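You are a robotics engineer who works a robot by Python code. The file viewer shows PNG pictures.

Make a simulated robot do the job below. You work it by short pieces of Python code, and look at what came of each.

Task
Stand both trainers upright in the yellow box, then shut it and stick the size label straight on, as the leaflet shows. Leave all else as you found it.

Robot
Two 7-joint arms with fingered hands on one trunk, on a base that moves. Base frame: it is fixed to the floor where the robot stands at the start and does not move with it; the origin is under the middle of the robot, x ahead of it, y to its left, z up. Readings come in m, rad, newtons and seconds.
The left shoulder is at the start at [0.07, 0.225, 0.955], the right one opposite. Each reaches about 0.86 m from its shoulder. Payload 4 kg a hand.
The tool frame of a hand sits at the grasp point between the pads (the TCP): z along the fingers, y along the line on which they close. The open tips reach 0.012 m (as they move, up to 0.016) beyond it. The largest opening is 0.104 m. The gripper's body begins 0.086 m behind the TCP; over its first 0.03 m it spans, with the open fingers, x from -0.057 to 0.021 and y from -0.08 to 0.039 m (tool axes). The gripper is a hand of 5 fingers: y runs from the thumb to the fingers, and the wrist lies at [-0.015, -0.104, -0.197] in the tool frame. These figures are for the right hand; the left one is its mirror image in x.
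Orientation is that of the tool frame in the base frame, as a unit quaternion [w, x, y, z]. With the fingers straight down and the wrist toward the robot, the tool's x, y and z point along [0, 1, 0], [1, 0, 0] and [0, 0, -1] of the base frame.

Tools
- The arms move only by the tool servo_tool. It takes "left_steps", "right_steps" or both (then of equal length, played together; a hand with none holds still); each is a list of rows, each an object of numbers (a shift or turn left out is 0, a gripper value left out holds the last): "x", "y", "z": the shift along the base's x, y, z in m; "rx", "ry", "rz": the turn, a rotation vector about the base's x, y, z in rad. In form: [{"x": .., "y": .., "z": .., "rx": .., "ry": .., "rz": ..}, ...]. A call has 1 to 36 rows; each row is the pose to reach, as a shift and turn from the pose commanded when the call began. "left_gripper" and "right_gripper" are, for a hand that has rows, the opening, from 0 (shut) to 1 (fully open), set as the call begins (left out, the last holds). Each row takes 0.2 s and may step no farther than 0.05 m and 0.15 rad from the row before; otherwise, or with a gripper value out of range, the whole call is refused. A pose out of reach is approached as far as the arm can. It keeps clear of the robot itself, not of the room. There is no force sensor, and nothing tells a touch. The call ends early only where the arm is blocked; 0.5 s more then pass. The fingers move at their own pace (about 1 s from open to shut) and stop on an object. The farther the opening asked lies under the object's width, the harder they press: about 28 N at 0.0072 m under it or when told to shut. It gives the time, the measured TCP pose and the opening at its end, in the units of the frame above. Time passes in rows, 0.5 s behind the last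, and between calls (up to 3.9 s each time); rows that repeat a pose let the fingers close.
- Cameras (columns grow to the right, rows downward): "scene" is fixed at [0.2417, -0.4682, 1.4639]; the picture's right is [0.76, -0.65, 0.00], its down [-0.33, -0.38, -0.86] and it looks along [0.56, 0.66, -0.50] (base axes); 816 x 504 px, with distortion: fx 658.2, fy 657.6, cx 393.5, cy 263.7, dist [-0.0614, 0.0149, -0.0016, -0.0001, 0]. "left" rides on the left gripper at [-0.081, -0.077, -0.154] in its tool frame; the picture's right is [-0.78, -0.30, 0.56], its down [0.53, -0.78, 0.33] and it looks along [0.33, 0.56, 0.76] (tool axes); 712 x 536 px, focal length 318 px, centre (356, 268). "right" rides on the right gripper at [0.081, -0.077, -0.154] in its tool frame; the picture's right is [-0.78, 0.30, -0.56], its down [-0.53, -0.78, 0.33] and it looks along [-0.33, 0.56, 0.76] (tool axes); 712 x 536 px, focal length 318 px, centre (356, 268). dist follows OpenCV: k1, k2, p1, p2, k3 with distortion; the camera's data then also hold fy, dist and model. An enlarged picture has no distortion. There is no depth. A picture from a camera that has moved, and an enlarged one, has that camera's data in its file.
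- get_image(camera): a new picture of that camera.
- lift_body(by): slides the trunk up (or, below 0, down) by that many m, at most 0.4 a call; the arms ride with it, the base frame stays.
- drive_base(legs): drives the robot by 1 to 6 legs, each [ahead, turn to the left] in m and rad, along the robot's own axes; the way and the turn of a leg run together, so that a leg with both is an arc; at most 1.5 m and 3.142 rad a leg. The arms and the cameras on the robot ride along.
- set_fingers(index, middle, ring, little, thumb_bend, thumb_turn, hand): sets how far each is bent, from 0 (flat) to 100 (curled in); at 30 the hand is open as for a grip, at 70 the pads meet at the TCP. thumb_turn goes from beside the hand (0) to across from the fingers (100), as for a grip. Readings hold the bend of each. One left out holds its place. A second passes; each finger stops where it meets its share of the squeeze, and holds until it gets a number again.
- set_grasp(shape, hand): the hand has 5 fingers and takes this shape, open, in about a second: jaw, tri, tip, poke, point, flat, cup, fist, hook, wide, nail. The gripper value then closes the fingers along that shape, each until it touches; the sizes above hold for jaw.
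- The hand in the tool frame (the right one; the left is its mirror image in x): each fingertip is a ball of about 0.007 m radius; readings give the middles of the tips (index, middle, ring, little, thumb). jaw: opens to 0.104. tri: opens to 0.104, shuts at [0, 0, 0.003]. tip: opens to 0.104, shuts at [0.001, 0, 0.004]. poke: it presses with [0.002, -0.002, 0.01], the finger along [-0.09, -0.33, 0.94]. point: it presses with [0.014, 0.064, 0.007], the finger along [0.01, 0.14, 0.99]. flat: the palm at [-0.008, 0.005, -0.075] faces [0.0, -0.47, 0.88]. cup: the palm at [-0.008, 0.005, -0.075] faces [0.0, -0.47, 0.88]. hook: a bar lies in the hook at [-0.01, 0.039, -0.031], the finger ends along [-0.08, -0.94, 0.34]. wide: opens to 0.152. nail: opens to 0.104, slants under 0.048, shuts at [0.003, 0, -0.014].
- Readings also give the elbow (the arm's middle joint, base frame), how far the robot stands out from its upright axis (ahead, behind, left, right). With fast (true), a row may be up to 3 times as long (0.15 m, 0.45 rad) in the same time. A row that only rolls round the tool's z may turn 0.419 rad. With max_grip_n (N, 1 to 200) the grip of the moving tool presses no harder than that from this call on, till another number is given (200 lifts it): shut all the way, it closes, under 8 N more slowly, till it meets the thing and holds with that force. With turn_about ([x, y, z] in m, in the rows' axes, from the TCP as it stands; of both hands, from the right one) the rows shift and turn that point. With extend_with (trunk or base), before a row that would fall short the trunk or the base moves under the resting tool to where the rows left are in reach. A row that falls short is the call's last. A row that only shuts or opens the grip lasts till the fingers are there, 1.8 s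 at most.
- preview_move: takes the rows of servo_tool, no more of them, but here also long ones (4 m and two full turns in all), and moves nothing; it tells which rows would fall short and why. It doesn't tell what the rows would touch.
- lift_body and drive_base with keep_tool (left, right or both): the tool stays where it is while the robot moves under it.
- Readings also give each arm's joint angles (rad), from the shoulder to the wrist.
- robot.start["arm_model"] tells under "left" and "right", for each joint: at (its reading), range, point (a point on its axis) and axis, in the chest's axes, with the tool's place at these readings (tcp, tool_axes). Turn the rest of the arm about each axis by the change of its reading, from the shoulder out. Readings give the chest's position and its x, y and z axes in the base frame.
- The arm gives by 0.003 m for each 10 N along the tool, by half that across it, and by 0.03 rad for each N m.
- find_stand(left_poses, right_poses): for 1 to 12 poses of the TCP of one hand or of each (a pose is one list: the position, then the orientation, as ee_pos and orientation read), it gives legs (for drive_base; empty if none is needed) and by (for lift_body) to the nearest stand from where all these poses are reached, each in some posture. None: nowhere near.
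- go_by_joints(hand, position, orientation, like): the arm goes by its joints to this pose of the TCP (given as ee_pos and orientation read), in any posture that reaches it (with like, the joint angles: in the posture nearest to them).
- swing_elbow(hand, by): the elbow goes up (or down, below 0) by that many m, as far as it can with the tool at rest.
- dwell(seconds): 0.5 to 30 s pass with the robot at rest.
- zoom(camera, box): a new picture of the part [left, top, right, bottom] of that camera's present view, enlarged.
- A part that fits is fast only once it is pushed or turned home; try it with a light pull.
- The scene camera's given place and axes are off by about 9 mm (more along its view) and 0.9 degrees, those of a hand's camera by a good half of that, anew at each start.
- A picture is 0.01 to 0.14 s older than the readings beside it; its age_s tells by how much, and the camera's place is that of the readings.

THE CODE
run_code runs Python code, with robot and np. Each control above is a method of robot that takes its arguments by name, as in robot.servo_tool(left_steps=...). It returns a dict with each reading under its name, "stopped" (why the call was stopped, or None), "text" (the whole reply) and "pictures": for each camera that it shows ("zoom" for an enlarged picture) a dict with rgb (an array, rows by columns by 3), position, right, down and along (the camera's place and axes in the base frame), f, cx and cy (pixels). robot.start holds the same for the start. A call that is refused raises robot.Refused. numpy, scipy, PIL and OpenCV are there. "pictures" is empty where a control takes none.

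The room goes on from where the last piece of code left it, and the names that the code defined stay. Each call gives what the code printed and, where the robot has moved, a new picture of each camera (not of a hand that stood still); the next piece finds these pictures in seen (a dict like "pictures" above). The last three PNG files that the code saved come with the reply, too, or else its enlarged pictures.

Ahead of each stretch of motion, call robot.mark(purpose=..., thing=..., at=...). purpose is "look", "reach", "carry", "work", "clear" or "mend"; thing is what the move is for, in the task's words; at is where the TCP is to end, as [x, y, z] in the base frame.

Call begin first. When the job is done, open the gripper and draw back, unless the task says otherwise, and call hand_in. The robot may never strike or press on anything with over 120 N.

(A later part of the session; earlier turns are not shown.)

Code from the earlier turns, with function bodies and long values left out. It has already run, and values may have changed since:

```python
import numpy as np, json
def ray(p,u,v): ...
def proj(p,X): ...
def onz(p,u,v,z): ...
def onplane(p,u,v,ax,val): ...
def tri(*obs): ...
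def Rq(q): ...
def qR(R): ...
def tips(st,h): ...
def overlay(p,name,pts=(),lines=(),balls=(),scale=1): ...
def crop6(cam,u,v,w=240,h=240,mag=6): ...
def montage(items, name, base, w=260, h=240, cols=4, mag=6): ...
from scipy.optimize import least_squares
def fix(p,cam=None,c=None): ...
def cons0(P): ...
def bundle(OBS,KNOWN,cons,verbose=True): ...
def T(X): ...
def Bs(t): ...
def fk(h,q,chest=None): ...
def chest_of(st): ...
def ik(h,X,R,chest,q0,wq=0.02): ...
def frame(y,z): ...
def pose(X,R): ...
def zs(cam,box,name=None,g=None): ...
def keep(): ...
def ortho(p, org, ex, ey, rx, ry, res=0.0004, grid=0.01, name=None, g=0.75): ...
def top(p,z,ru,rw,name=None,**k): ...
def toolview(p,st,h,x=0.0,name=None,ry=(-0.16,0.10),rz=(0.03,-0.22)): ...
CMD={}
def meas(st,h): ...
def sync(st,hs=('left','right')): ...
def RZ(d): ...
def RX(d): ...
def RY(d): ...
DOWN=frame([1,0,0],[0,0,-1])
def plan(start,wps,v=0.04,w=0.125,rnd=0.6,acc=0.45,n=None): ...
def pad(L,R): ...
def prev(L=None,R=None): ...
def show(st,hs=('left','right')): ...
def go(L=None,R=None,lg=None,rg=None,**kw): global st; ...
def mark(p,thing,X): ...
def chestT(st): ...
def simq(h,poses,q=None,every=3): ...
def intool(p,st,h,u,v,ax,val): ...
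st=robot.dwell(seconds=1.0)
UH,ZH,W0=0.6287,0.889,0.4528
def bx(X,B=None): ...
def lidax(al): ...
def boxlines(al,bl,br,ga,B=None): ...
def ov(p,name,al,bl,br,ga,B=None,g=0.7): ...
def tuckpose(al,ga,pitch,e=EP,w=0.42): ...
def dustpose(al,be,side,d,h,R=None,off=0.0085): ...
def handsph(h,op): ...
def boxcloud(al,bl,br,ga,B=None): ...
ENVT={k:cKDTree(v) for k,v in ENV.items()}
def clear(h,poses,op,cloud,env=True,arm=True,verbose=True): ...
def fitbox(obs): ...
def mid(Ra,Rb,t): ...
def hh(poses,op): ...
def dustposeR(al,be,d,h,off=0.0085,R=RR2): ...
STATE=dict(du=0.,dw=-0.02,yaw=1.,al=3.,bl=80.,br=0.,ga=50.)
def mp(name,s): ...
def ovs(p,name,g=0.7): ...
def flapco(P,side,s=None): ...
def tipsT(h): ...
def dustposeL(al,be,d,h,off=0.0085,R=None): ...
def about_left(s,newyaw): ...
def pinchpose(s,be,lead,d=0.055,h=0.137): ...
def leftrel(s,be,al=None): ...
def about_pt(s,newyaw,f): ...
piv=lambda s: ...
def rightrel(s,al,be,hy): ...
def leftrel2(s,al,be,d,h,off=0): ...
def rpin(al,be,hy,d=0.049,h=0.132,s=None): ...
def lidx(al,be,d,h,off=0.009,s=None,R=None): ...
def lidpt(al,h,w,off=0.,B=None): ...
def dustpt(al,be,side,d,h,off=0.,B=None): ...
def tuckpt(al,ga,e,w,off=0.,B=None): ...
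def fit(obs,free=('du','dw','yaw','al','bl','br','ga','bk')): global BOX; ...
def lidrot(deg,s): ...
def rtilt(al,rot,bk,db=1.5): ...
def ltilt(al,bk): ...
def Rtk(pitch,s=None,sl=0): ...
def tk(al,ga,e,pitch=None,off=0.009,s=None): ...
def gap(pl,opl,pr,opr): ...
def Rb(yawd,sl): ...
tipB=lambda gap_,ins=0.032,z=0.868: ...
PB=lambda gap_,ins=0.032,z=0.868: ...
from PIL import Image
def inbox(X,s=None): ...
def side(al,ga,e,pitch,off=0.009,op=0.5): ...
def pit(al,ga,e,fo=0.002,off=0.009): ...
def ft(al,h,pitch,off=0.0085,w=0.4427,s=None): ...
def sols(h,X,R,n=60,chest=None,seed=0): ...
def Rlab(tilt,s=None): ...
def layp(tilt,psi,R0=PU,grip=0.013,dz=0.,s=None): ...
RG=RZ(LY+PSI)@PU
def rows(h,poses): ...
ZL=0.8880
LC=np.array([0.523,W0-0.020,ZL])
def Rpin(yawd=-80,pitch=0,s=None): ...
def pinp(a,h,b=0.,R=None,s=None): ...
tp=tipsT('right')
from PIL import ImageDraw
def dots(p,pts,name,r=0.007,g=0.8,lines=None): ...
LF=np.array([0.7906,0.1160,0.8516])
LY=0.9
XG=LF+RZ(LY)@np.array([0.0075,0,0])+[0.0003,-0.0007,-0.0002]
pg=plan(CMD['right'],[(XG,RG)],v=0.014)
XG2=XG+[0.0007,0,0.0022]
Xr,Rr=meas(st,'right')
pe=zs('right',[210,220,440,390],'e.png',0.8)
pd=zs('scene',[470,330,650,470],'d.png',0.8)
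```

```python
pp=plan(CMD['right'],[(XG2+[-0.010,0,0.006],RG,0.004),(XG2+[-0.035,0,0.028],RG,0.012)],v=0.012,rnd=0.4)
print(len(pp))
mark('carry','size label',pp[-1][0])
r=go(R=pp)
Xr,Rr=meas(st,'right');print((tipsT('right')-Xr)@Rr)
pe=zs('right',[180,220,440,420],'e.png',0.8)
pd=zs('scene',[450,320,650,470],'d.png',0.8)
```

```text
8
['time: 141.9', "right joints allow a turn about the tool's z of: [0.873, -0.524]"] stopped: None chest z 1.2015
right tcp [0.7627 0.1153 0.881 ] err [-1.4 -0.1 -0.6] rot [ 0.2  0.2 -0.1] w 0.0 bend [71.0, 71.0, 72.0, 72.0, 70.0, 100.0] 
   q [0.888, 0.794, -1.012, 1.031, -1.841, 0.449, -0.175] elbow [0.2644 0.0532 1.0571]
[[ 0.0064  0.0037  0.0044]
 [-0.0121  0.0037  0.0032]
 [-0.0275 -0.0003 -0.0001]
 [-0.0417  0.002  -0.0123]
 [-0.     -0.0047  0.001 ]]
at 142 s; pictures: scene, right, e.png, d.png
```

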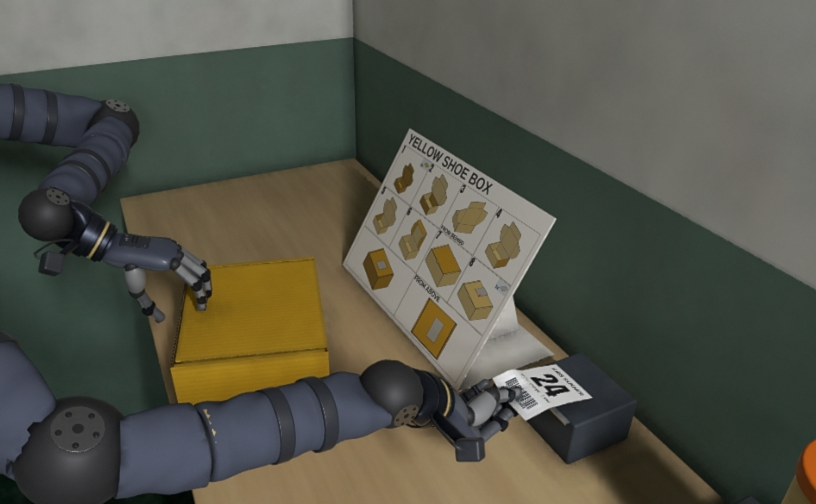

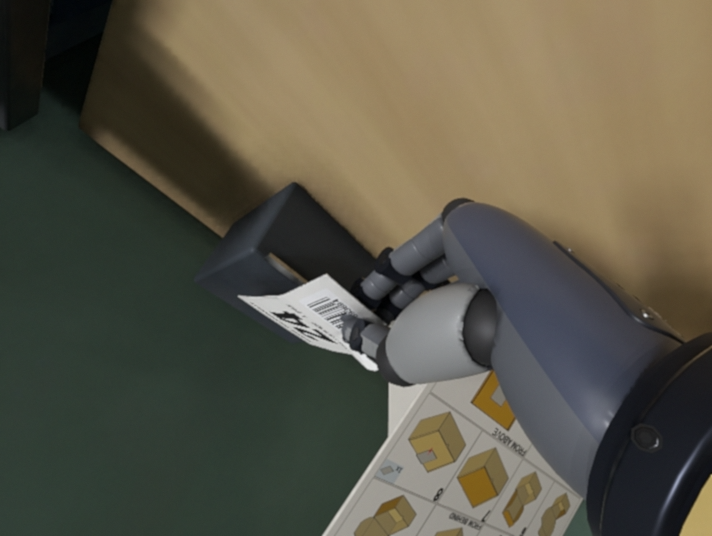

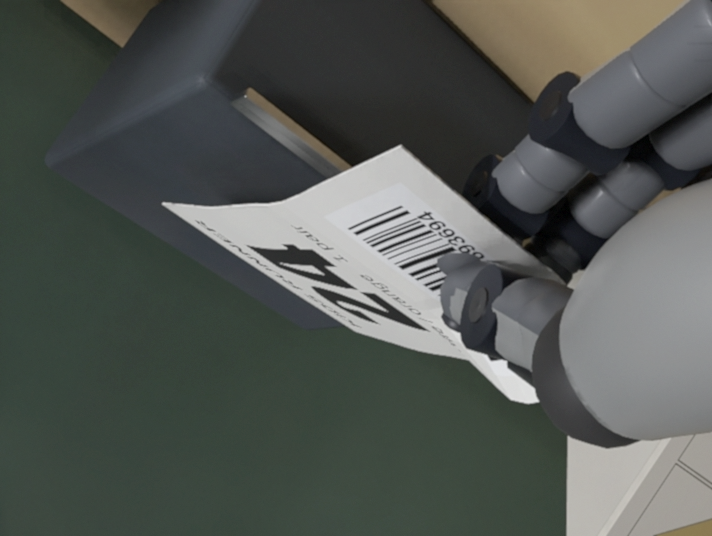

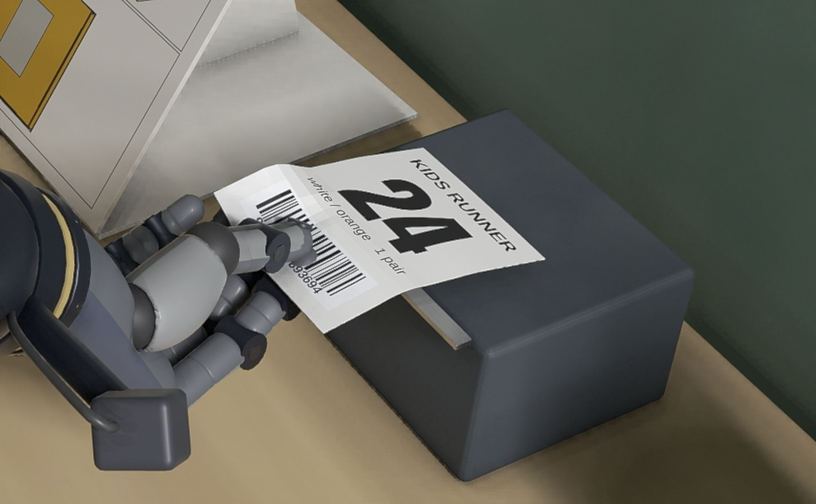

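```python
for nm,oa,ob in [('FR',(325,333),(402,146)),('BR',(544,261),(163,203))]:
    X,e=tri((fix(pd),*oa),(fix(pe),*ob));print(nm,T(X),e)
for z_ in(0.8525,0.86):print('BL',T(onz(fix(pd),424,148,z_)))
print('FL',T(onz(fix(pd),215,191,0.885)))
print('block corner',T(onz(fix(pd),433+0,479,0.782)) )
a=zs('scene',[485,355,605,430],'a.png',1.2)
b=zs('right',[225,260,405,390],'b.png',1.2)
```

```text
FR [0.7571 0.0769 0.8735] [0.0005, 0.0005]
BR [0.8668 0.0793 0.8659] [0.0004, 0.0004]
BL [0.8777 0.1693 0.8525]
BL [0.8712 0.1624 0.86  ]
FL [0.755  0.1529 0.885 ]
block corner [0.8124 0.0618 0.782 ]
at 142 s; pictures: a.png, b.png
```

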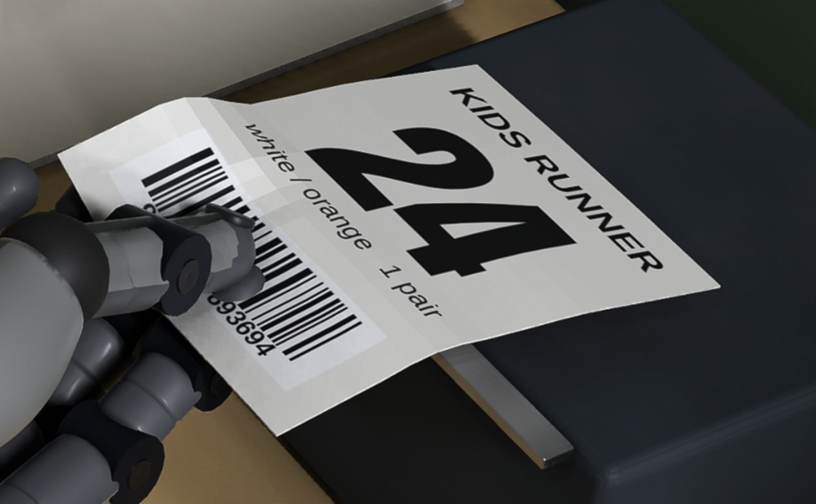

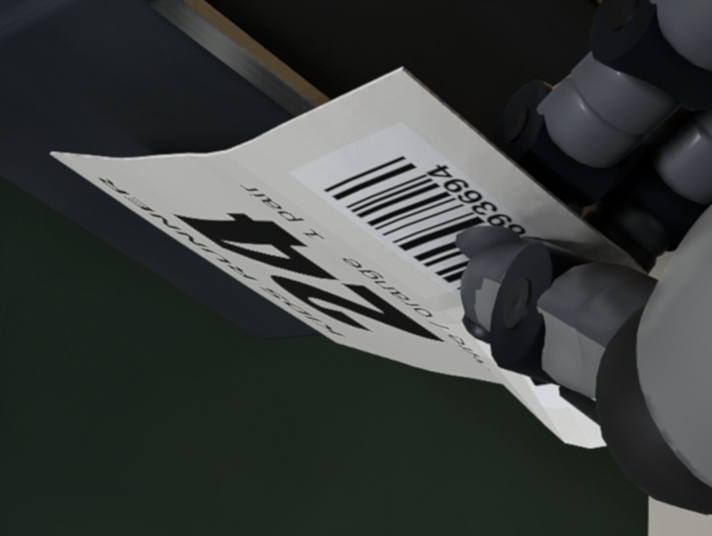

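```python
import cv2
def stretch(ps,name,lo,hi):
    g=np.mean([p['rgb'].astype(float).mean(2) for p in ps],0)
    g=cv2.GaussianBlur(g,(0,0),1.0)
    Image.fromarray((np.clip((g-lo)/(hi-lo),0,1)*255).astype(np.uint8)).save(name)
A=[zs('scene',[485,355,605,430]) for i in range(6)];Bq=[zs('right',[225,260,405,390]) for i in range(6)]
print(A[0]['rgb'][300,480],Bq[0]['rgb'][130,400])
stretch(A,'a.png',165,215);stretch(Bq,'b.png',150,215)
```

```text
[196 196 196] [191 195 198]
at 142 s; pictures: a.png, b.png
```

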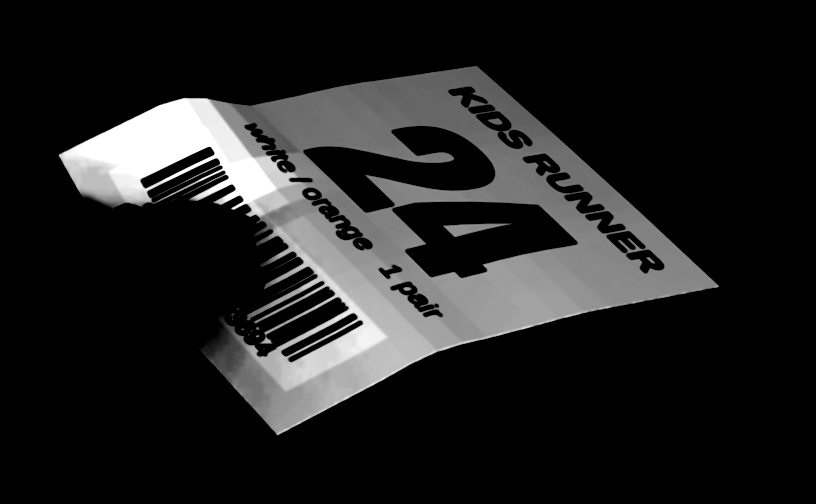

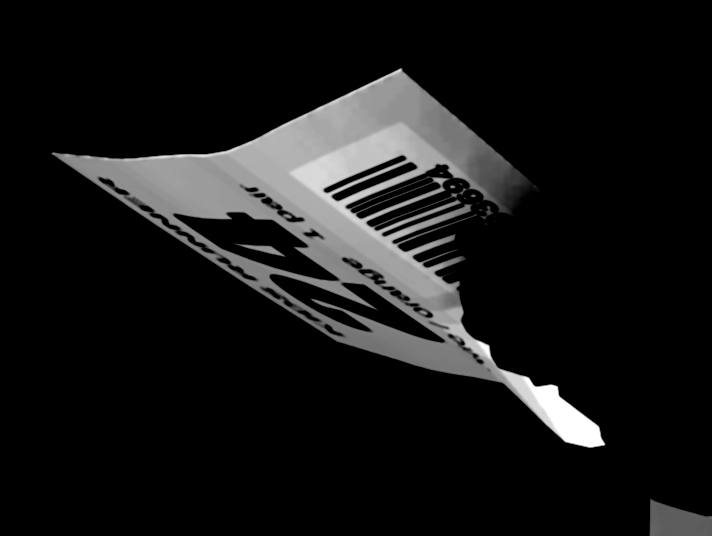

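```python
a=A[0];b=Bq[0]
PT={}
for nm,oa,ob in [('FR',(277,434),(402,69)),('H1R',(440,349),(228,151)),('H2R',(590,311),(125,158)),('BR',(719,286),(52,153)),('BL',(477,66),(338,341)),('H2L',(350,85),(425,370)),('H1L',(250,105),(503,383))]:
    X,e=tri((fix(a),*oa),(fix(b),*ob));PT[nm]=T(X);print(nm,T(X),e,'rel',(T(X)-Xr).round(4))
for p_,q_ in[('FR','H1R'),('H1R','H2R'),('H2R','BR'),('BR','BL'),('H2R','H2L'),('H1R','H1L'),('H1L','BL')]:
    d=PT[q_]-PT[p_];print(p_,q_,np.linalg.norm(d).round(4),'head',np.degrees(np.arctan2(d[1],d[0])).round(1),'slope',np.degrees(np.arcsin(d[2]/np.linalg.norm(d))).round(1))
```

```text
FR [0.7557 0.076  0.8749] [0.0002, 0.0002] rel [-0.007  -0.0393 -0.0061]
H1R [0.7946 0.0779 0.8797] [0.0002, 0.0002] rel [ 0.0319 -0.0374 -0.0013]
H2R [0.8337 0.0799 0.8728] [0.0002, 0.0002] rel [ 0.071  -0.0355 -0.0082]
BR [0.8678 0.0801 0.8658] [0.0, 0.0] rel [ 0.1051 -0.0352 -0.0152]
BL [0.8652 0.1569 0.8664] [0.0005, 0.0005] rel [ 0.1025  0.0416 -0.0146]
H2L [0.8282 0.1538 0.8764] [0.0004, 0.0004] rel [ 0.0655  0.0384 -0.0046]
H1L [0.8014 0.1515 0.8816] [0.0004, 0.0004] rel [0.0387 0.0362 0.0006]
FR H1R 0.0392 head 2.8 slope 7.0
H1R H2R 0.0397 head 2.8 slope -10.0
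H2R BR 0.0349 head 0.4 slope -11.6
BR BL 0.0768 head 92.0 slope 0.5
H2R H2L 0.0742 head 94.2 slope 2.8
H1R H1L 0.0739 head 84.7 slope 1.5
H1L BL 0.0658 head 4.8 slope -13.3
at 142 s; pictures: none, as the robot has not moved
```

```python
Lz=[zs('scene',[385,275,485,370]) for i in range(4)]
im=np.mean([p['rgb'] for p in Lz],0).astype(np.uint8);Image.fromarray(im).save('a.png')
Lr=[zs('left',[310,95,405,190]) for i in range(4)]
im2=np.clip((np.mean([p['rgb'] for p in Lr],0)/255)**0.7*255,0,255).astype(np.uint8);Image.fromarray(im2).save('b.png')
Lq=[zs('right',[395,345,555,525]) for i in range(4)]
im3=np.clip((np.mean([p['rgb'] for p in Lq],0)/255)**0.7*255,0,255).astype(np.uint8);Image.fromarray(im3).save('c.png')
```

```text
at 142 s; pictures: a.png, b.png, c.png
```

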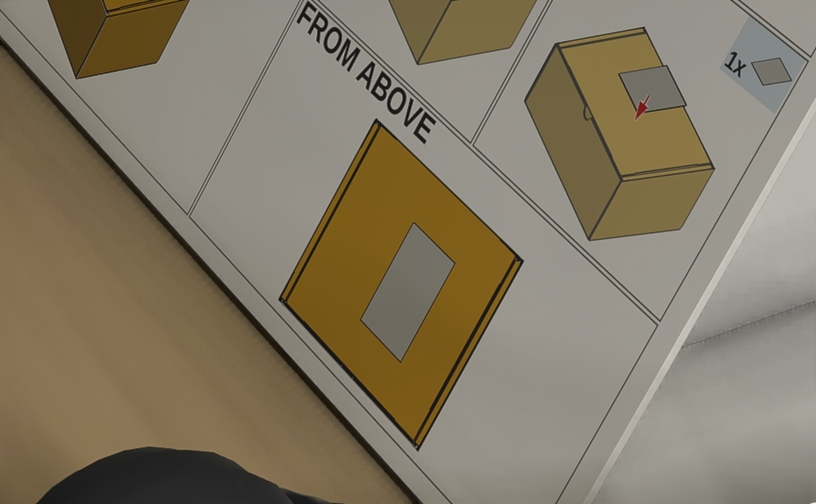

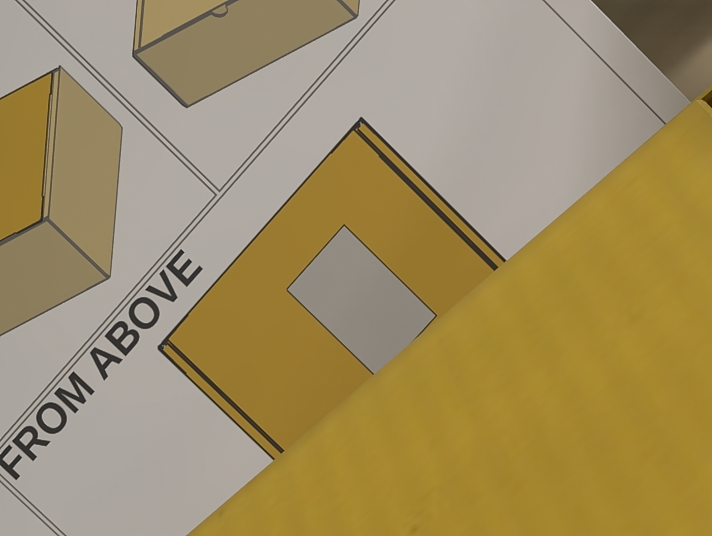

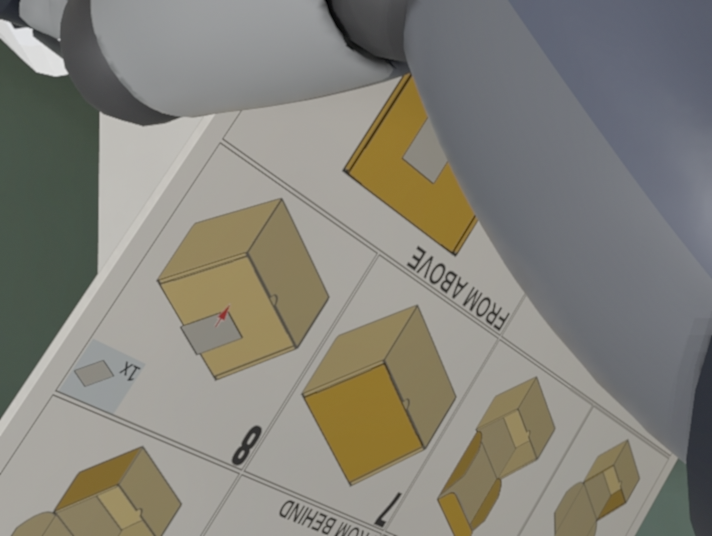

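```python
src=np.float32([[377,120],[522,261],[418,449],[279,299]])
dst=np.float32([[0.631,0.587],[0.631,0.3185],[0.4157,0.3185],[0.4157,0.587]])
H=cv2.getPerspectiveTransform(src,dst)
lc=cv2.perspectiveTransform(np.float32([[[414,222],[455,263],[401,362],[360,320]]]),H)[0];print(lc,lc.mean(0),W0-lc.mean(0)[1])
# label in hand
RL0=RZ(2.0);HR=RL0.T@RG            # hand orientation in label frame
FE=RL0.T@((PT['BR']+PT['BL'])/2-Xr);print('far edge rel tcp',FE)
def layR(th,s=None,dy=0): return RZ((s or STATE)['yaw']+dy)@RY(th)@HR
def layP(th,dist,h,s=None,db=0.):
    s=s or STATE;return bx([LC[0]+0.057-dist,LC[1]-FE[1]+db,ZL+h],s),layR(th,s)
for th in(15,18,25,32):
    R=layR(th);print(th,(RY(th)@FE).round(4),[round(float(((handsph('right',op)[:,:3]@R.T)[:,2]-handsph('right',op)[:,3]).min()),4) for op in(0,0.15,0.3)])
```

```text
[[0.5805 0.4712]
 [0.5804 0.395 ]
 [0.4659 0.3943]
 [0.465  0.4714]] [0.5229 0.433 ] 0.019836158
far edge rel tcp [ 0.1039 -0.0005 -0.0149]
15 [ 0.0965 -0.0005 -0.0413] [-0.0321, -0.0357, -0.0394]
18 [ 0.0942 -0.0005 -0.0463] [-0.0301, -0.0336, -0.037]
25 [ 0.0878 -0.0005 -0.0574] [-0.025, -0.0282, -0.0327]
32 [ 0.0802 -0.0005 -0.0677] [-0.0198, -0.0242, -0.0294]
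at 142 s; pictures: none, as the robot has not moved
```

```python
def Rpr(s=None): return RZ((s or STATE)['yaw']-90)@DOWN
def prs(a,h,b=0.,s=None):
    return bx([LC[0]-0.057+a,LC[1]+b,ZL+0.0008+0.0112+h],s or STATE),Rpr(s)
Phov=layP(18,0.0962,0.0463+0.012)
X0,R0=CMD['right']
wr=[([0.70,0.125,0.925],mid(R0,Phov[1],0.15)),([0.56,0.25,0.972],mid(R0,Phov[1],0.55)),([0.478,0.40,0.968],mid(R0,Phov[1],0.92)),Phov+(0.02,)]
pc=plan((X0,R0),wr,v=0.03,w=0.1,rnd=1.0)
Pwait=prs(0.094,0.05,0.055)
Xl,Rl=CMD['left']
plw=plan((Xl,Rl),[(Xl+[0.004,0,0.03],Rl),Pwait],v=0.03,w=0.11)
print(len(pc),len(plw))
C=boxcloud(90,90,90,90)
o=clear('right',pc,0.0,C,verbose=False);print([(i,x) for i,x in enumerate(o) if x])
simq('right',pc,every=4)
L_,R_=pad(plw,pc);print([gap(l,0.3,r_,0) for l,r_ in zip(L_,R_)])
# label corners on the way
cor=np.array([(PT[k]-Xr)@RG for k in('FR','BR','BL')]+[(np.array([0.755,0.153,0.885])-Xr)@RG])
for i,(X,R) in enumerate(pc):
    P=X+cor@R.T
    if i%2==0: print(i,{k:round(float(t.query(P)[0].min()),3) for k,t in ENVT.items()},round(float(P[:,2].min()),3),round(float(inbox(P)[:,1].max()),3))
prev(L=plw,R=pc)
```

```text
20 18
[]
0 [0.7588 0.1162 0.8852] [ 0.88  0.82 -1.01  1.08 -1.88  0.46 -0.12] 0.0 0.0 elb [0.263 0.048 1.058] wr [0.564 0.085 0.99 ]
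4 [0.6743 0.149  0.9332] [ 0.75  1.04 -0.92  1.64 -2.31  0.7   0.5 ] 0.0 0.0 elb [ 0.204 -0.001  1.078] wr [0.485 0.129 1.051]
8 [0.5893 0.2244 0.9619] [ 0.7   1.07 -0.88  2.07 -2.52  1.08  0.9 ] 0.0 0.0 elb [ 0.192 -0.006  1.077] wr [0.409 0.216 1.094]
12 [0.5228 0.3181 0.9702] [ 0.74  0.83 -0.96  2.29 -2.65  1.54  1.16] 0.0 0.0 elb [0.239 0.044 1.036] wr [0.353 0.322 1.116]
16 [0.4734 0.4126 0.9604] [ 0.78  0.47 -1.12  2.29 -2.79  1.89  1.35] 0.0 0.0 elb [0.289 0.142 0.993] wr [0.315 0.426 1.117]
19 [0.4601 0.4447 0.9463] [ 0.77  0.37 -1.18  2.24 -2.84  1.94  1.41] 0.0 0.0 elb [0.294 0.176 0.981] wr [0.304 0.46  1.106]
[0.333, 0.322, 0.305, 0.286, 0.263, 0.234, 0.206, 0.18, 0.155, 0.132, 0.11, 0.084, 0.059, 0.038, 0.031, 0.034, 0.043, 0.048, 0.052, 0.053]
0 {'table': 0.088, 'leaflet': 0.098, 'dispenser': 0.015} 0.87 0.26
2 {'table': 0.11, 'leaflet': 0.083, 'dispenser': 0.037} 0.892 0.255
4 {'table': 0.128, 'leaflet': 0.078, 'dispenser': 0.071} 0.91 0.264
6 {'table': 0.139, 'leaflet': 0.095, 'dispenser': 0.112} 0.921 0.285
8 {'table': 0.149, 'leaflet': 0.132, 'dispenser': 0.155} 0.931 0.308
10 {'table': 0.154, 'leaflet': 0.167, 'dispenser': 0.197} 0.936 0.336
12 {'table': 0.15, 'leaflet': 0.191, 'dispenser': 0.239} 0.932 0.374
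14 {'table': 0.144, 'leaflet': 0.213, 'dispenser': 0.285} 0.926 0.412
16 {'table': 0.134, 'leaflet': 0.227, 'dispenser': 0.324} 0.916 0.445
18 {'table': 0.12, 'leaflet': 0.231, 'dispenser': 0.348} 0.902 0.468
20 rows: every row is in reach
left fingertips at the last pose, as now bent (base frame): [[0.633, 0.291, 0.946], [0.647, 0.282, 0.946], [0.661, 0.273, 0.95], [0.673, 0.263, 0.962], [0.671, 0.344, 0.947]]
right fingertips at the last pose, as now bent (base frame): [[0.561, 0.302, 0.94], [0.566, 0.319, 0.942], [0.569, 0.334, 0.947], [0.563, 0.352, 0.95], [0.563, 0.307, 0.95]]
at 142 s; pictures: scene
```

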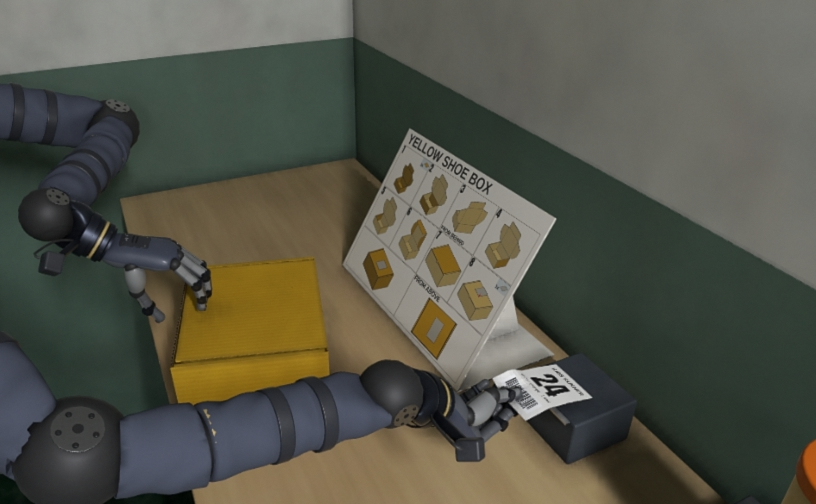

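```python
Play=layP(32,0.1012,0.032)
Pout=(Play[0]+RZ(STATE['yaw'])@np.array([-0.04,-0.012,0.006]),layR(32))
pc=plan((X0,R0),wr,v=0.026,w=0.1,rnd=1.0)
plw=plan((Xl,Rl),[(Xl+[0.004,0,0.03],Rl),Pwait],v=0.035,w=0.125)
L_,R_=pad(plw,pc);print(len(plw),len(pc),[gap(l,0.3,r_,0) for l,r_ in zip(L_,R_)])
labp=np.array([(PT[k]-Xr)@RG for k in PT]+[(np.array([0.755,0.153,0.89])-Xr)@RG,(np.array([0.79,0.15,0.897])-Xr)@RG])
S=handsph('left',0.25)
print([round(float((np.linalg.norm((l[0]+S[:,:3]@l[1].T)[:,None]-(r_[0]+labp@r_[1].T)[None],axis=2)-S[:,3][:,None]).min()),3) for l,r_ in zip(L_,R_)])
print('press',gap(prs(0.094,0),0.22,Play,0.0),gap(prs(0.094,0),0.22,Play,0.2),gap(Pwait,0.22,Play,0))
full=pc+plan(Phov,[Play],v=0.02,w=0.1)+plan(Play,[Pout],v=0.03)
print(len(full));prev(L=plw+[Pwait]*(len(pc)+4-len(plw))+plan(Pwait,[prs(0.094,0)],v=0.04),R=full)
simq('right',full,every=5)
```

```text
16 22 [0.333, 0.323, 0.307, 0.291, 0.272, 0.246, 0.22, 0.196, 0.175, 0.155, 0.138, 0.118, 0.097, 0.077, 0.06, 0.048, 0.043, 0.04, 0.045, 0.048, 0.051, 0.053]
[0.434, 0.42, 0.395, 0.366, 0.337, 0.306, 0.275, 0.245, 0.215, 0.186, 0.158, 0.132, 0.108, 0.086, 0.068, 0.05, 0.034, 0.019, 0.014, 0.013, 0.016, 0.019]
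press 0.059 0.055 0.065
31
31 rows: every row is in reach
left fingertips at the last pose, as now bent (base frame): [[0.605, 0.243, 0.896], [0.62, 0.234, 0.896], [0.633, 0.225, 0.9], [0.646, 0.216, 0.912], [0.644, 0.297, 0.897]]
right fingertips at the last pose, as now bent (base frame): [[0.515, 0.315, 0.919], [0.52, 0.332, 0.922], [0.525, 0.346, 0.928], [0.519, 0.363, 0.934], [0.519, 0.319, 0.929]]
0 [0.7593 0.1161 0.8848] [ 0.88  0.81 -1.01  1.07 -1.88  0.46 -0.13] 0.0 0.0 elb [0.263 0.049 1.058] wr [0.564 0.085 0.99 ]
5 [0.6651 0.1564 0.9366] [ 0.74  1.05 -0.91  1.69 -2.34  0.74  0.56] 0.0 0.0 elb [ 0.201 -0.003  1.079] wr [0.477 0.137 1.056]
10 [0.5725 0.2407 0.967 ] [ 0.7   1.05 -0.89  2.14 -2.54  1.16  0.96] 0.0 0.0 elb [ 0.196 -0.003  1.074] wr [0.394 0.235 1.102]
15 [0.5056 0.3495 0.9693] [ 0.76  0.72 -1.01  2.31 -2.7   1.67  1.23] 0.0 0.0 elb [0.259 0.073 1.021] wr [0.339 0.356 1.119]
20 [0.4616 0.441  0.9481] [ 0.77  0.38 -1.17  2.25 -2.84  1.93  1.4 ] 0.0 0.0 elb [0.294 0.172 0.982] wr [0.306 0.456 1.108]
25 [0.4556 0.4459 0.9221] [ 0.73  0.36 -1.05  2.17 -2.62  1.92  1.38] 0.0 0.0 elb [0.288 0.178 0.973] wr [0.338 0.451 1.112]
30 [0.4135 0.4448 0.926 ] [ 0.7   0.36 -1.09  2.29 -2.61  2.01  1.47] 0.0 0.0 elb [0.281 0.179 0.967] wr [0.3   0.449 1.119]
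at 142 s; pictures: scene
```

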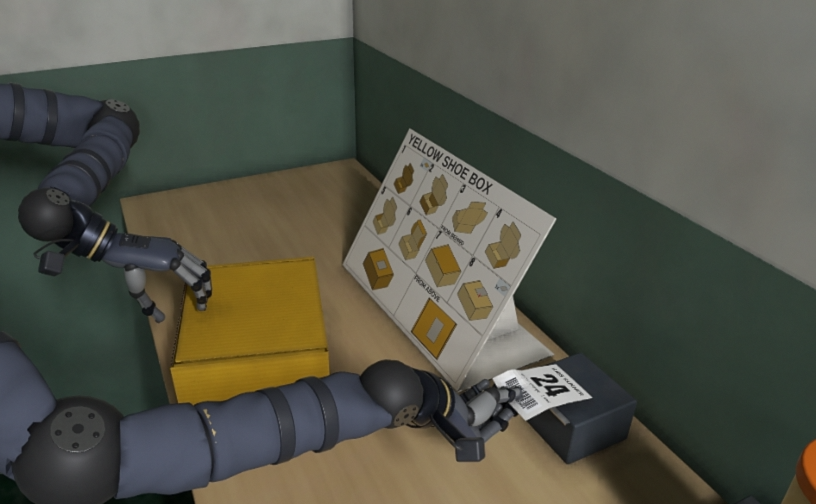

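```python
Pwait=prs(0.096,0.056,0.066)
plw=plan((Xl,Rl),[(Xl+[0.004,0,0.03],Rl),Pwait],v=0.035,w=0.125)
mark('carry','size label',Phov[0])
r=go(L=plw,R=pc,lg=0.22)
Xr,Rr=meas(st,'right');print((tipsT('right')-Xr)@Rr)
Xl,Rl=meas(st,'left');print((tipsT('left')-Xl)@Rl)
tgt=[bx([LC[0]+a_,LC[1]+b_,ZL],STATE) for a_,b_ in[(-.057,-.038),(.057,-.038),(.057,.038),(-.057,.038),(-.057,-.038)]]
a=zs('scene',[165,245,345,385],'a.png',0.8);dots(a,[],'a.png',lines=[tgt])
```

```text
['time: 146.8', "left joints allow a turn about the tool's z of: [1.047, -0.873]", "right joints allow a turn about the tool's z of: [0.698, -1.745]"] stopped: None chest z 1.2037
left tcp [0.5519 0.4857 0.9564] err [-0.7 -2.   0.4] rot [-0.1 -0.1  0.1] w 0.0211 bend [61.0, 61.0, 61.0, 61.0, 62.0, 100.0] 
   q [1.524, 0.309, -1.658, 1.203, 2.142, -1.117, -1.114] elbow [0.3823 0.8098 1.1839]
right tcp [0.4596 0.445  0.9447] err [-0.5  0.3 -1.6] rot [0.  0.2 0.1] w 0.0 bend [72.0, 72.0, 72.0, 72.0, 71.0, 100.0] 
   q [1.049, 0.438, -1.45, 2.239, -2.648, 1.817, 1.681] elbow [0.3414 0.1553 1.0529]
[[ 0.0103 -0.002   0.002 ]
 [-0.0115  0.0014  0.0024]
 [-0.0275 -0.0003 -0.0001]
 [-0.0417  0.002  -0.0123]
 [-0.002  -0.0043  0.0005]]
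[[-0.0065  0.0176  0.0044]
 [ 0.0115  0.0186  0.0044]
 [ 0.0266  0.0186  0.0003]
 [ 0.0426  0.0216 -0.0124]
 [ 0.0002 -0.019   0.003 ]]
at 147 s; pictures: scene, right, left, a.png
```

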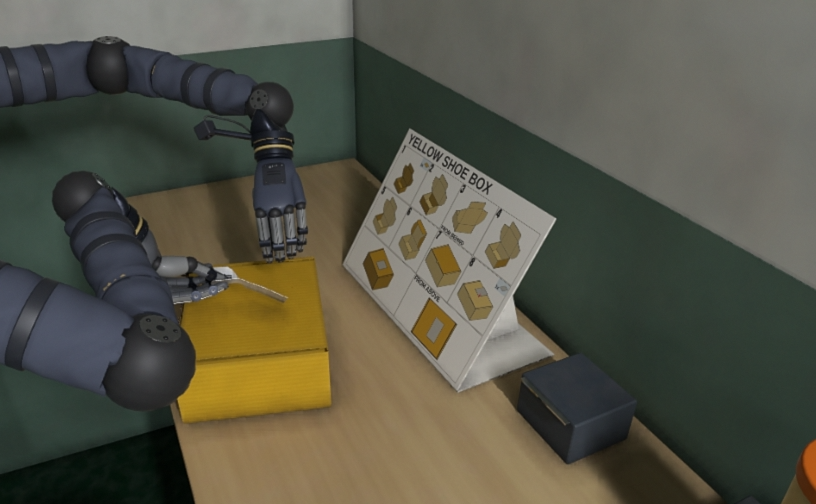

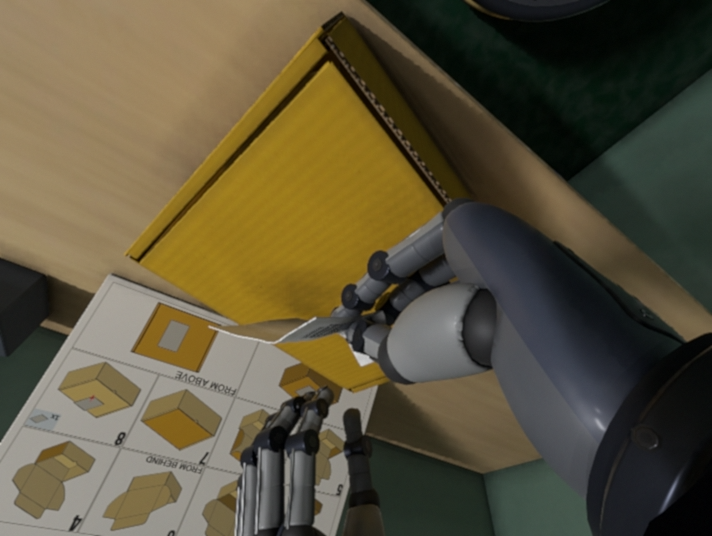

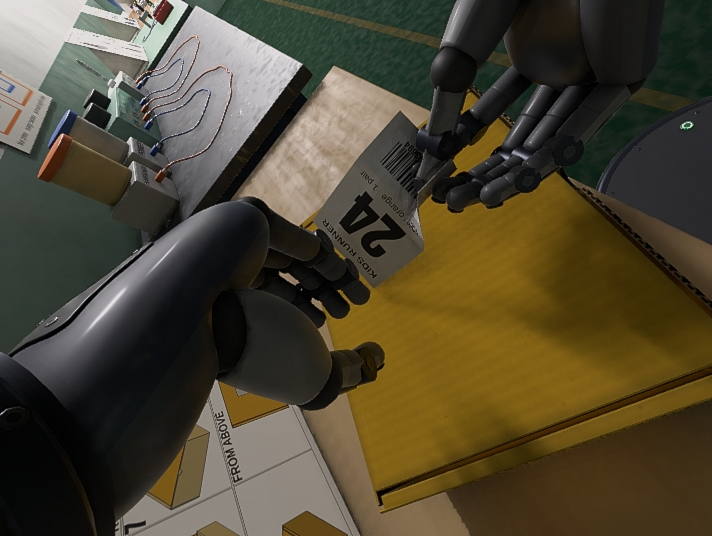

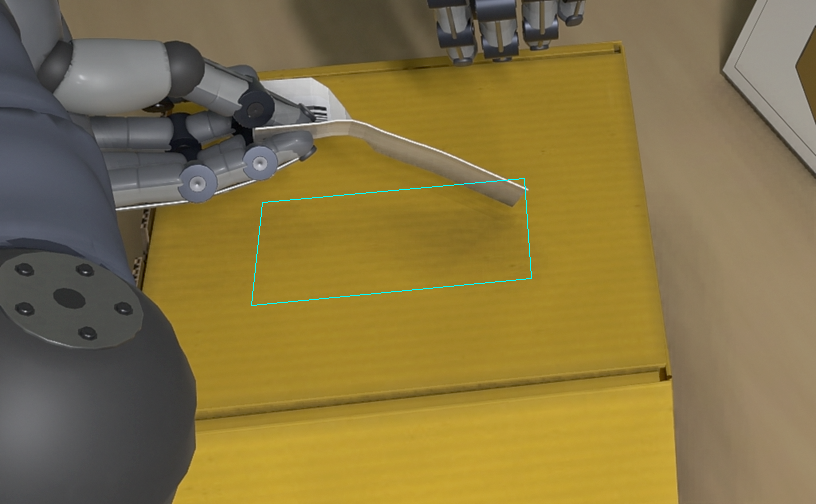

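```python
a=zs('scene',[200,255,300,315],'a.png',0.8)
b=zs('left',[290,95,530,305],'b.png',0.6)
c=zs('right',[195,260,405,400],'c.png',0.7)
```

```text
at 147 s; pictures: a.png, b.png, c.png
```

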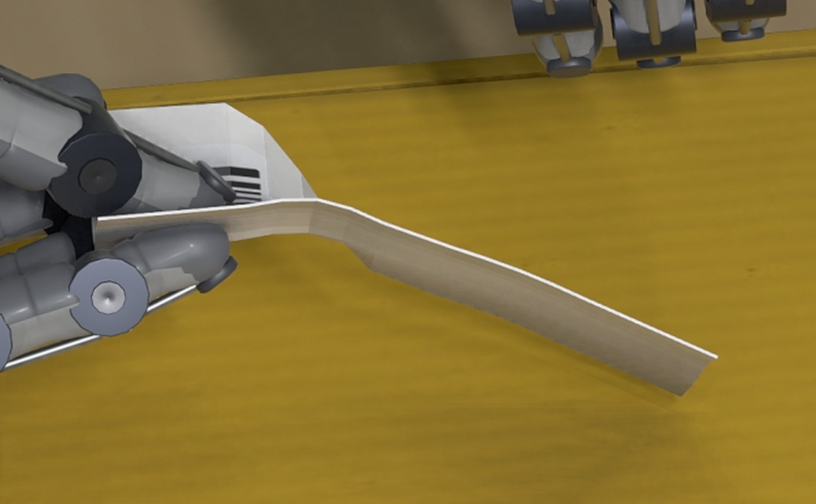

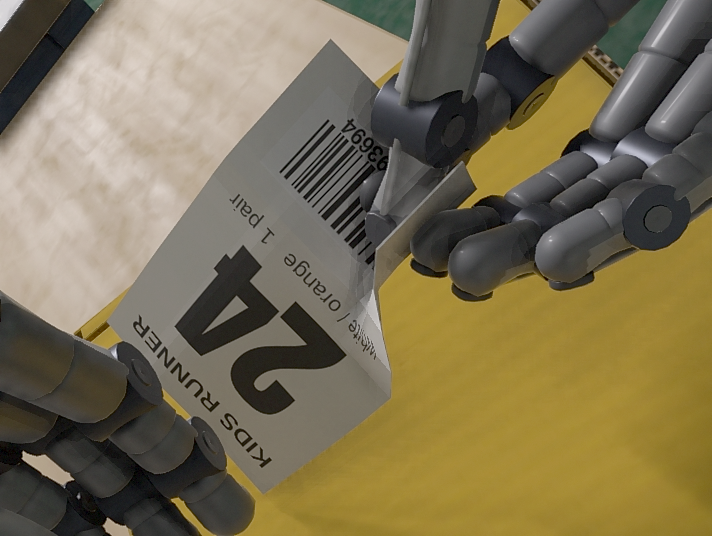

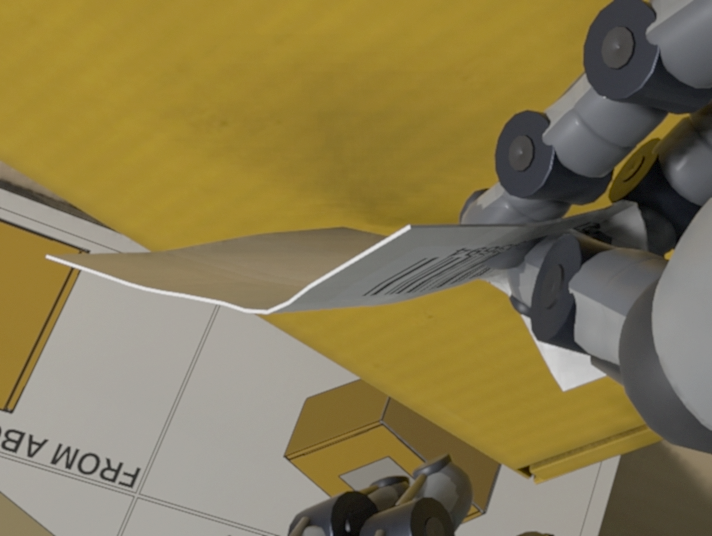

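```python
fa,fb,fc=fix(a),fix(b),fix(c)
PT2={}
for nm,ob in {'FR':[(fa,98,219),(fb,331,39),(fc,410,226)],'BR':[(fa,717,357),(fb,107,320),(fc,47,257)],'BL':[(fa,681,396),(fb,266,493),(fc,343,227)],'H1R':[(fa,318,200),(fb,222,162),(fc,268,312)],'H1L':[(fa,373,269),(fb,391,398)]}.items():
    X,e=tri(*ob);PT2[nm]=T(X);print(nm,inbox(T(X))-[LC[0]-0.057,LC[1],ZL],e)
print('tips',inbox(tipsT('right'))-[LC[0]-0.057,LC[1],ZL],'tcp',inbox(Xr)-[LC[0]-0.057,LC[1],ZL])
for p_,q_ in[('FR','H1R'),('H1R','BR'),('BR','BL'),('H1R','H1L'),('H1L','BL')]:
    d=inbox(PT2[q_])-inbox(PT2[p_]);print(p_,q_,np.linalg.norm(d).round(4),'head',np.degrees(np.arctan2(d[1],d[0])).round(1),'slope',np.degrees(np.arcsin(d[2]/np.linalg.norm(d))).round(1))
```

```text
FR [ 0.0099 -0.0376  0.0832] [0.0029, 0.0016, 0.0021]
BR [ 0.1129 -0.0481  0.0491] [0.0035, 0.0024, 0.0036]
BL [0.1045 0.0118 0.0034] [0.0034, 0.0027, 0.0024]
H1R [ 0.0475 -0.0332  0.0799] [0.0026, 0.0012, 0.0027]
H1L [0.0502 0.0232 0.0305] [0.0025, 0.0025]
tips [[ 0.0217 -0.0091  0.0573]
 [ 0.0168  0.0124  0.0554]
 [ 0.0119  0.0275  0.0587]
 [-0.0029  0.0389  0.0612]
 [ 0.0187  0.0027  0.0608]] tcp [0.0172 0.0006 0.0567]
FR H1R 0.038 head 6.8 slope -5.0
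H1R BR 0.0738 head -12.8 slope -24.6
BR BL 0.0758 head 98.1 slope -37.1
H1R H1L 0.075 head 87.3 slope -41.2
H1L BL 0.0617 head -11.9 slope -26.0
at 147 s; pictures: none, as the robot has not moved
```

```python
pl=robot.get_image(camera='left')['pictures']['left'];pl['cam']='left'
prr=robot.get_image(camera='right')['pictures']['right'];prr['cam']='right'
rim=[bx([u_,w_,0.8856],STATE) for u_,w_ in[(0.4152,0.3186),(0.631,0.3186),(0.631,0.587),(0.4152,0.587),(0.4152,0.3186)]]
allt=np.vstack([tipsT('left'),tipsT('right')])
dots(b,allt,'b.png',g=0.6,lines=[rim]);dots(prr,allt,'c.png',g=0.7,lines=[rim])
a2=zs('scene',[165,225,345,385]);dots(a2,allt,'a.png',lines=[rim])
```

```text
at 147 s; pictures: b.png, c.png, a.png
```

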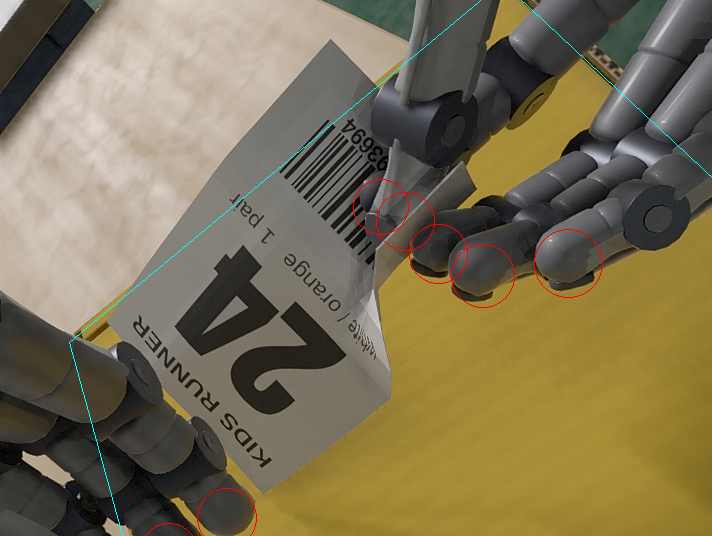

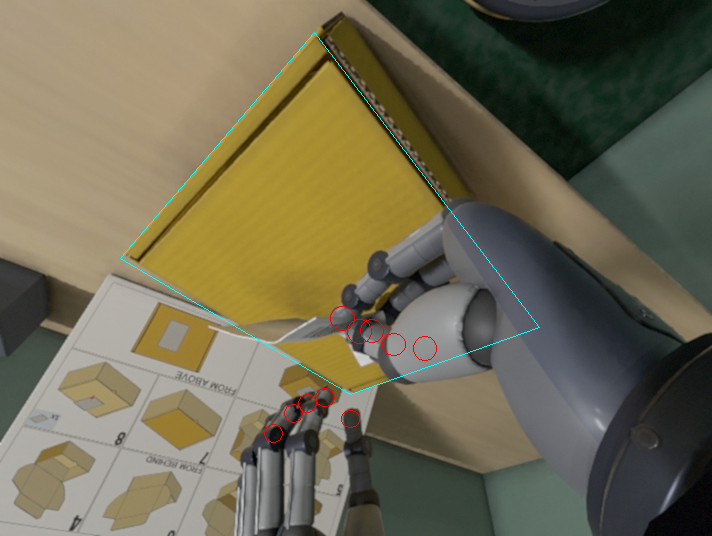

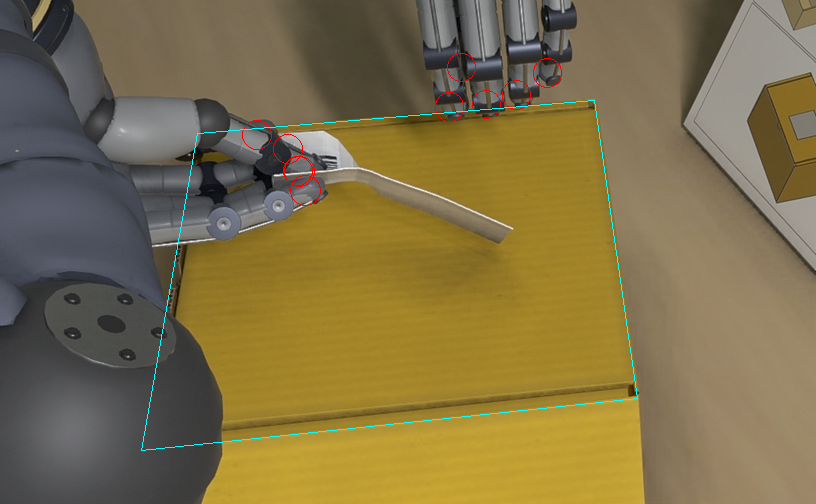

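```python
zz={}
zz['rFR']=zs('right',[295,10,375,70]);zz['rBR']=zs('right',[100,225,180,285]);zz['rBL']=zs('right',[315,360,395,420])
zz['lBL']=zs('left',[345,470,425,530]);zz['lBR']=zs('left',[280,195,360,255]);zz['lFR']=zs('left',[440,60,520,120])
def mont(ps,name,g=0.6):
    ims=[cv2.resize(np.clip((p['rgb']/255.)**g*255,0,255).astype(np.uint8),None,fx=0.5,fy=0.5,interpolation=cv2.INTER_AREA) for p in ps]
    Image.fromarray(np.hstack(ims)).save(name)
mont([zz[k] for k in('rFR','rBR','rBL')],'a.png');mont([zz[k] for k in('lBL','lBR','lFR')],'b.png',0.5)
```

```text
at 147 s; pictures: a.png, b.png
```

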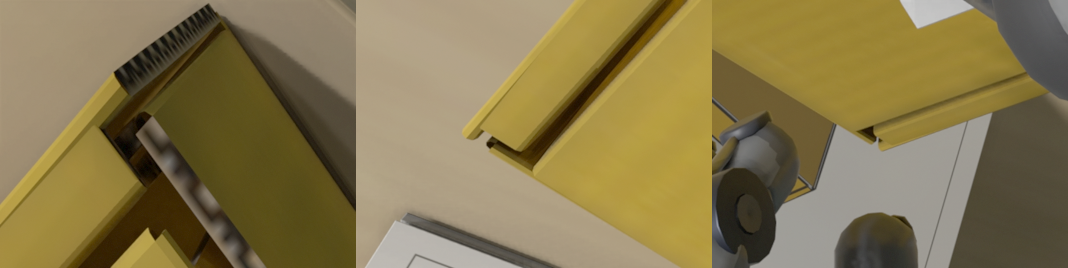

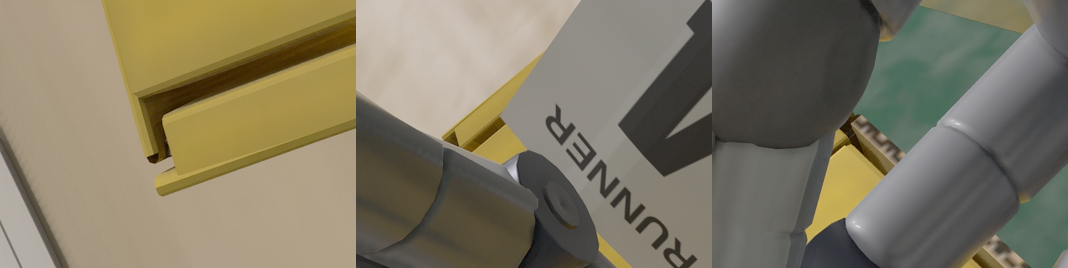

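```python
BP={'FR':[0.4148,0.3186,0.8858],'BR':[0.6308,0.3186,0.8858],'BL':[0.6308,0.587,0.8858],'lid':[0.4211,0.3309,0.8875]}
def rayT(p,u,v):
    o,d=ray(fix(p),u,v);return T(o),T(d)
def joint(boxobs,labobs):
    names=list(labobs);BO=[(p['cam'],bx(BP[k],STATE),*rayT(p,u,v)) for k,p,u,v in boxobs]
    LO=[(i,p['cam'],*rayT(p,u,v)) for i,n in enumerate(names) for p,u,v in labobs[n]]
    x0=np.concatenate([np.zeros(6)]+[T(tri(*[(fix(p),u,v) for p,u,v in labobs[n]])[0]) for n in names])
    def f(x):
        off={'scene':np.zeros(3),'left':x[:3],'right':x[3:6]};r=[]
        for c_,X,o,d in BO: e=X-o-off[c_];r+=list((e-d*(e@d))/0.0007)
        for i,c_,o,d in LO: e=x[6+3*i:9+3*i]-o-off[c_];r+=list((e-d*(e@d))/0.0007)
        return np.array(r+list(x[:6]/0.003))
    s=least_squares(f,x0);print('offs',s.x[:6].round(4),'res mm',(np.linalg.norm(f(s.x)[:-6].reshape(-1,3),axis=1)*0.7).round(1))
    return {n:s.x[6+3*i:9+3*i] for i,n in enumerate(names)},{'left':s.x[:3],'right':s.x[3:6]}
bo=[('FR',zz['rFR'],232,150),('lid',zz['rFR'],300,462),('BR',zz['rBR'],216,266),('BL',zz['rBL'],338,298),('BL',zz['lBL'],316,380),('BR',zz['lBR'],174,274),('lid',zz['lFR'],268,292)]
lo={'FR':[(a,98,219),(b,331,39),(c,410,226)],'BR':[(a,717,357),(b,107,320),(c,47,257)],'BL':[(a,681,396),(b,266,493),(c,343,227)],'H1R':[(a,318,200),(b,222,162),(c,268,312)],'H1L':[(a,373,269),(b,391,398)]}
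PT2,OFF=joint(bo,lo)
O0=np.array([LC[0]-0.057,LC[1],ZL])
for k,v in PT2.items(): print(k,inbox(v)-O0)
for p_,q_ in[('FR','H1R'),('H1R','BR'),('BR','BL'),('H1R','H1L'),('H1L','BL')]:
    d=inbox(PT2[q_])-inbox(PT2[p_]);print(p_,q_,np.linalg.norm(d).round(4),'head',np.degrees(np.arctan2(d[1],d[0])).round(1),'slope',np.degrees(np.arcsin(d[2]/np.linalg.norm(d))).round(1))
```

```text
offs [ 0.0043  0.0014 -0.0004  0.0026 -0.0009  0.0027] res mm [0.1 0.4 0.2 1.4 0.2 0.3 0.2 0.7 0.4 0.7 1.  0.7 1.5 1.3 1.  1.5 1.2 0.9 1.  0.5 0.5]
FR [ 0.0125 -0.0367  0.0833]
BR [ 0.1155 -0.047   0.0495]
BL [0.1071 0.0132 0.0037]
H1R [ 0.0501 -0.0322  0.0802]
H1L [0.0521 0.0252 0.0296]
FR H1R 0.038 head 6.8 slope -4.8
H1R BR 0.0737 head -12.8 slope -24.6
BR BL 0.0761 head 98.0 slope -37.0
H1R H1L 0.0765 head 88.1 slope -41.3
H1L BL 0.0619 head -12.3 slope -24.7
at 147 s; pictures: none, as the robot has not moved
```

```python
hh=PT2['BL']-PT2['BR'];hh/=np.linalg.norm(hh)
e1=PT2['H1R']-PT2['FR'];e1-=hh*(e1@hh);e1/=np.linalg.norm(e1)
RLn=np.stack([e1,hh,np.cross(e1,hh)],1)
Xc,Rc=CMD['right']
C0=PT2['FR']+0.038*hh
HR2=RLn.T@Rc;HX2=RLn.T@(Xc-C0)     # commanded hand pose in the near-panel frame (origin: middle of near edge)
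print('hand in label',HX2,'far',RLn.T@((PT2['BR']+PT2['BL'])/2-C0),'H1',RLn.T@(PT2['H1R']+0.038*hh-C0))
def lay2(sig,a0,h0,b0=0.,dy=0.,roll=0.):
    Rn=RZ(STATE['yaw']+dy)@RY(sig)@RX(roll)
    return bx(O0+[a0,b0,h0],STATE)+Rn@HX2,Rn@HR2
for sig in(5,15,20,25,30,35):
    X,R=lay2(sig,0,0);o_=[]
    for op in(0,0.15,0.3):
        S=handsph('right',op);o_.append(round(float(((X+S[:,:3]@R.T)[:,2]-S[:,3]).min()-ZL+0.001),4))
    print(sig,o_)
for sig,h0 in((5,0.065),(25,0.032)):
    X,R=lay2(sig,0.008,h0);print(X,R.round(2))
    for q,e,m in sols('right',X,R,30)[:4]: print('  ',q.round(2),e.round(2),round(m,2))
```

```text
hand in label [0.0102 0.0059 0.0025] far [ 0.1035  0.0008 -0.0337] H1 [ 0.038   0.0013 -0.    ]
5 [-0.0274, -0.0301, -0.0328]
15 [-0.0217, -0.0241, -0.0282]
20 [-0.0191, -0.0229, -0.0271]
25 [-0.0182, -0.0227, -0.0272]
30 [-0.0189, -0.023, -0.0271]
35 [-0.0195, -0.0232, -0.0269]
[0.4621 0.4498 0.9546] [[-0.15 -0.14  0.98]
 [-0.75  0.67 -0.02]
 [-0.65 -0.73 -0.21]]
   [-0.08 -0.15 -0.41  2.38 -0.03 -1.45 -2.38] [0.06 0.33 0.88] 0.14
   [ 0.18  0.29 -0.68  2.38  0.08 -1.43 -1.83] [0.14 0.19 0.89] 0.14
   [ 0.29  0.4  -0.79  2.38  0.11 -1.42 -1.67] [0.17 0.16 0.91] 0.14
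   [ 0.5   0.55 -1.    2.38  0.15 -1.38 -1.42] [0.22 0.12 0.95] 0.14
[0.462  0.4498 0.918 ] [[-0.37 -0.37  0.85]
 [-0.69  0.73  0.02]
 [-0.63 -0.58 -0.52]]
   [ 0.11 -0.05 -0.35  2.26  0.25 -1.72 -2.09] [0.12 0.3  0.88] 0.25
   [ 0.67  0.62 -1.02  2.26  0.6  -1.32 -1.27] [0.25 0.1  0.99] 0.25
   [ 0.78  0.67 -1.15  2.26  0.62 -1.26 -1.18] [0.27 0.09 1.02] 0.25
   [ 0.94  0.72 -1.32  2.26  0.64 -1.18 -1.06] [0.29 0.08 1.05] 0.25
at 147 s; pictures: none, as the robot has not moved
```

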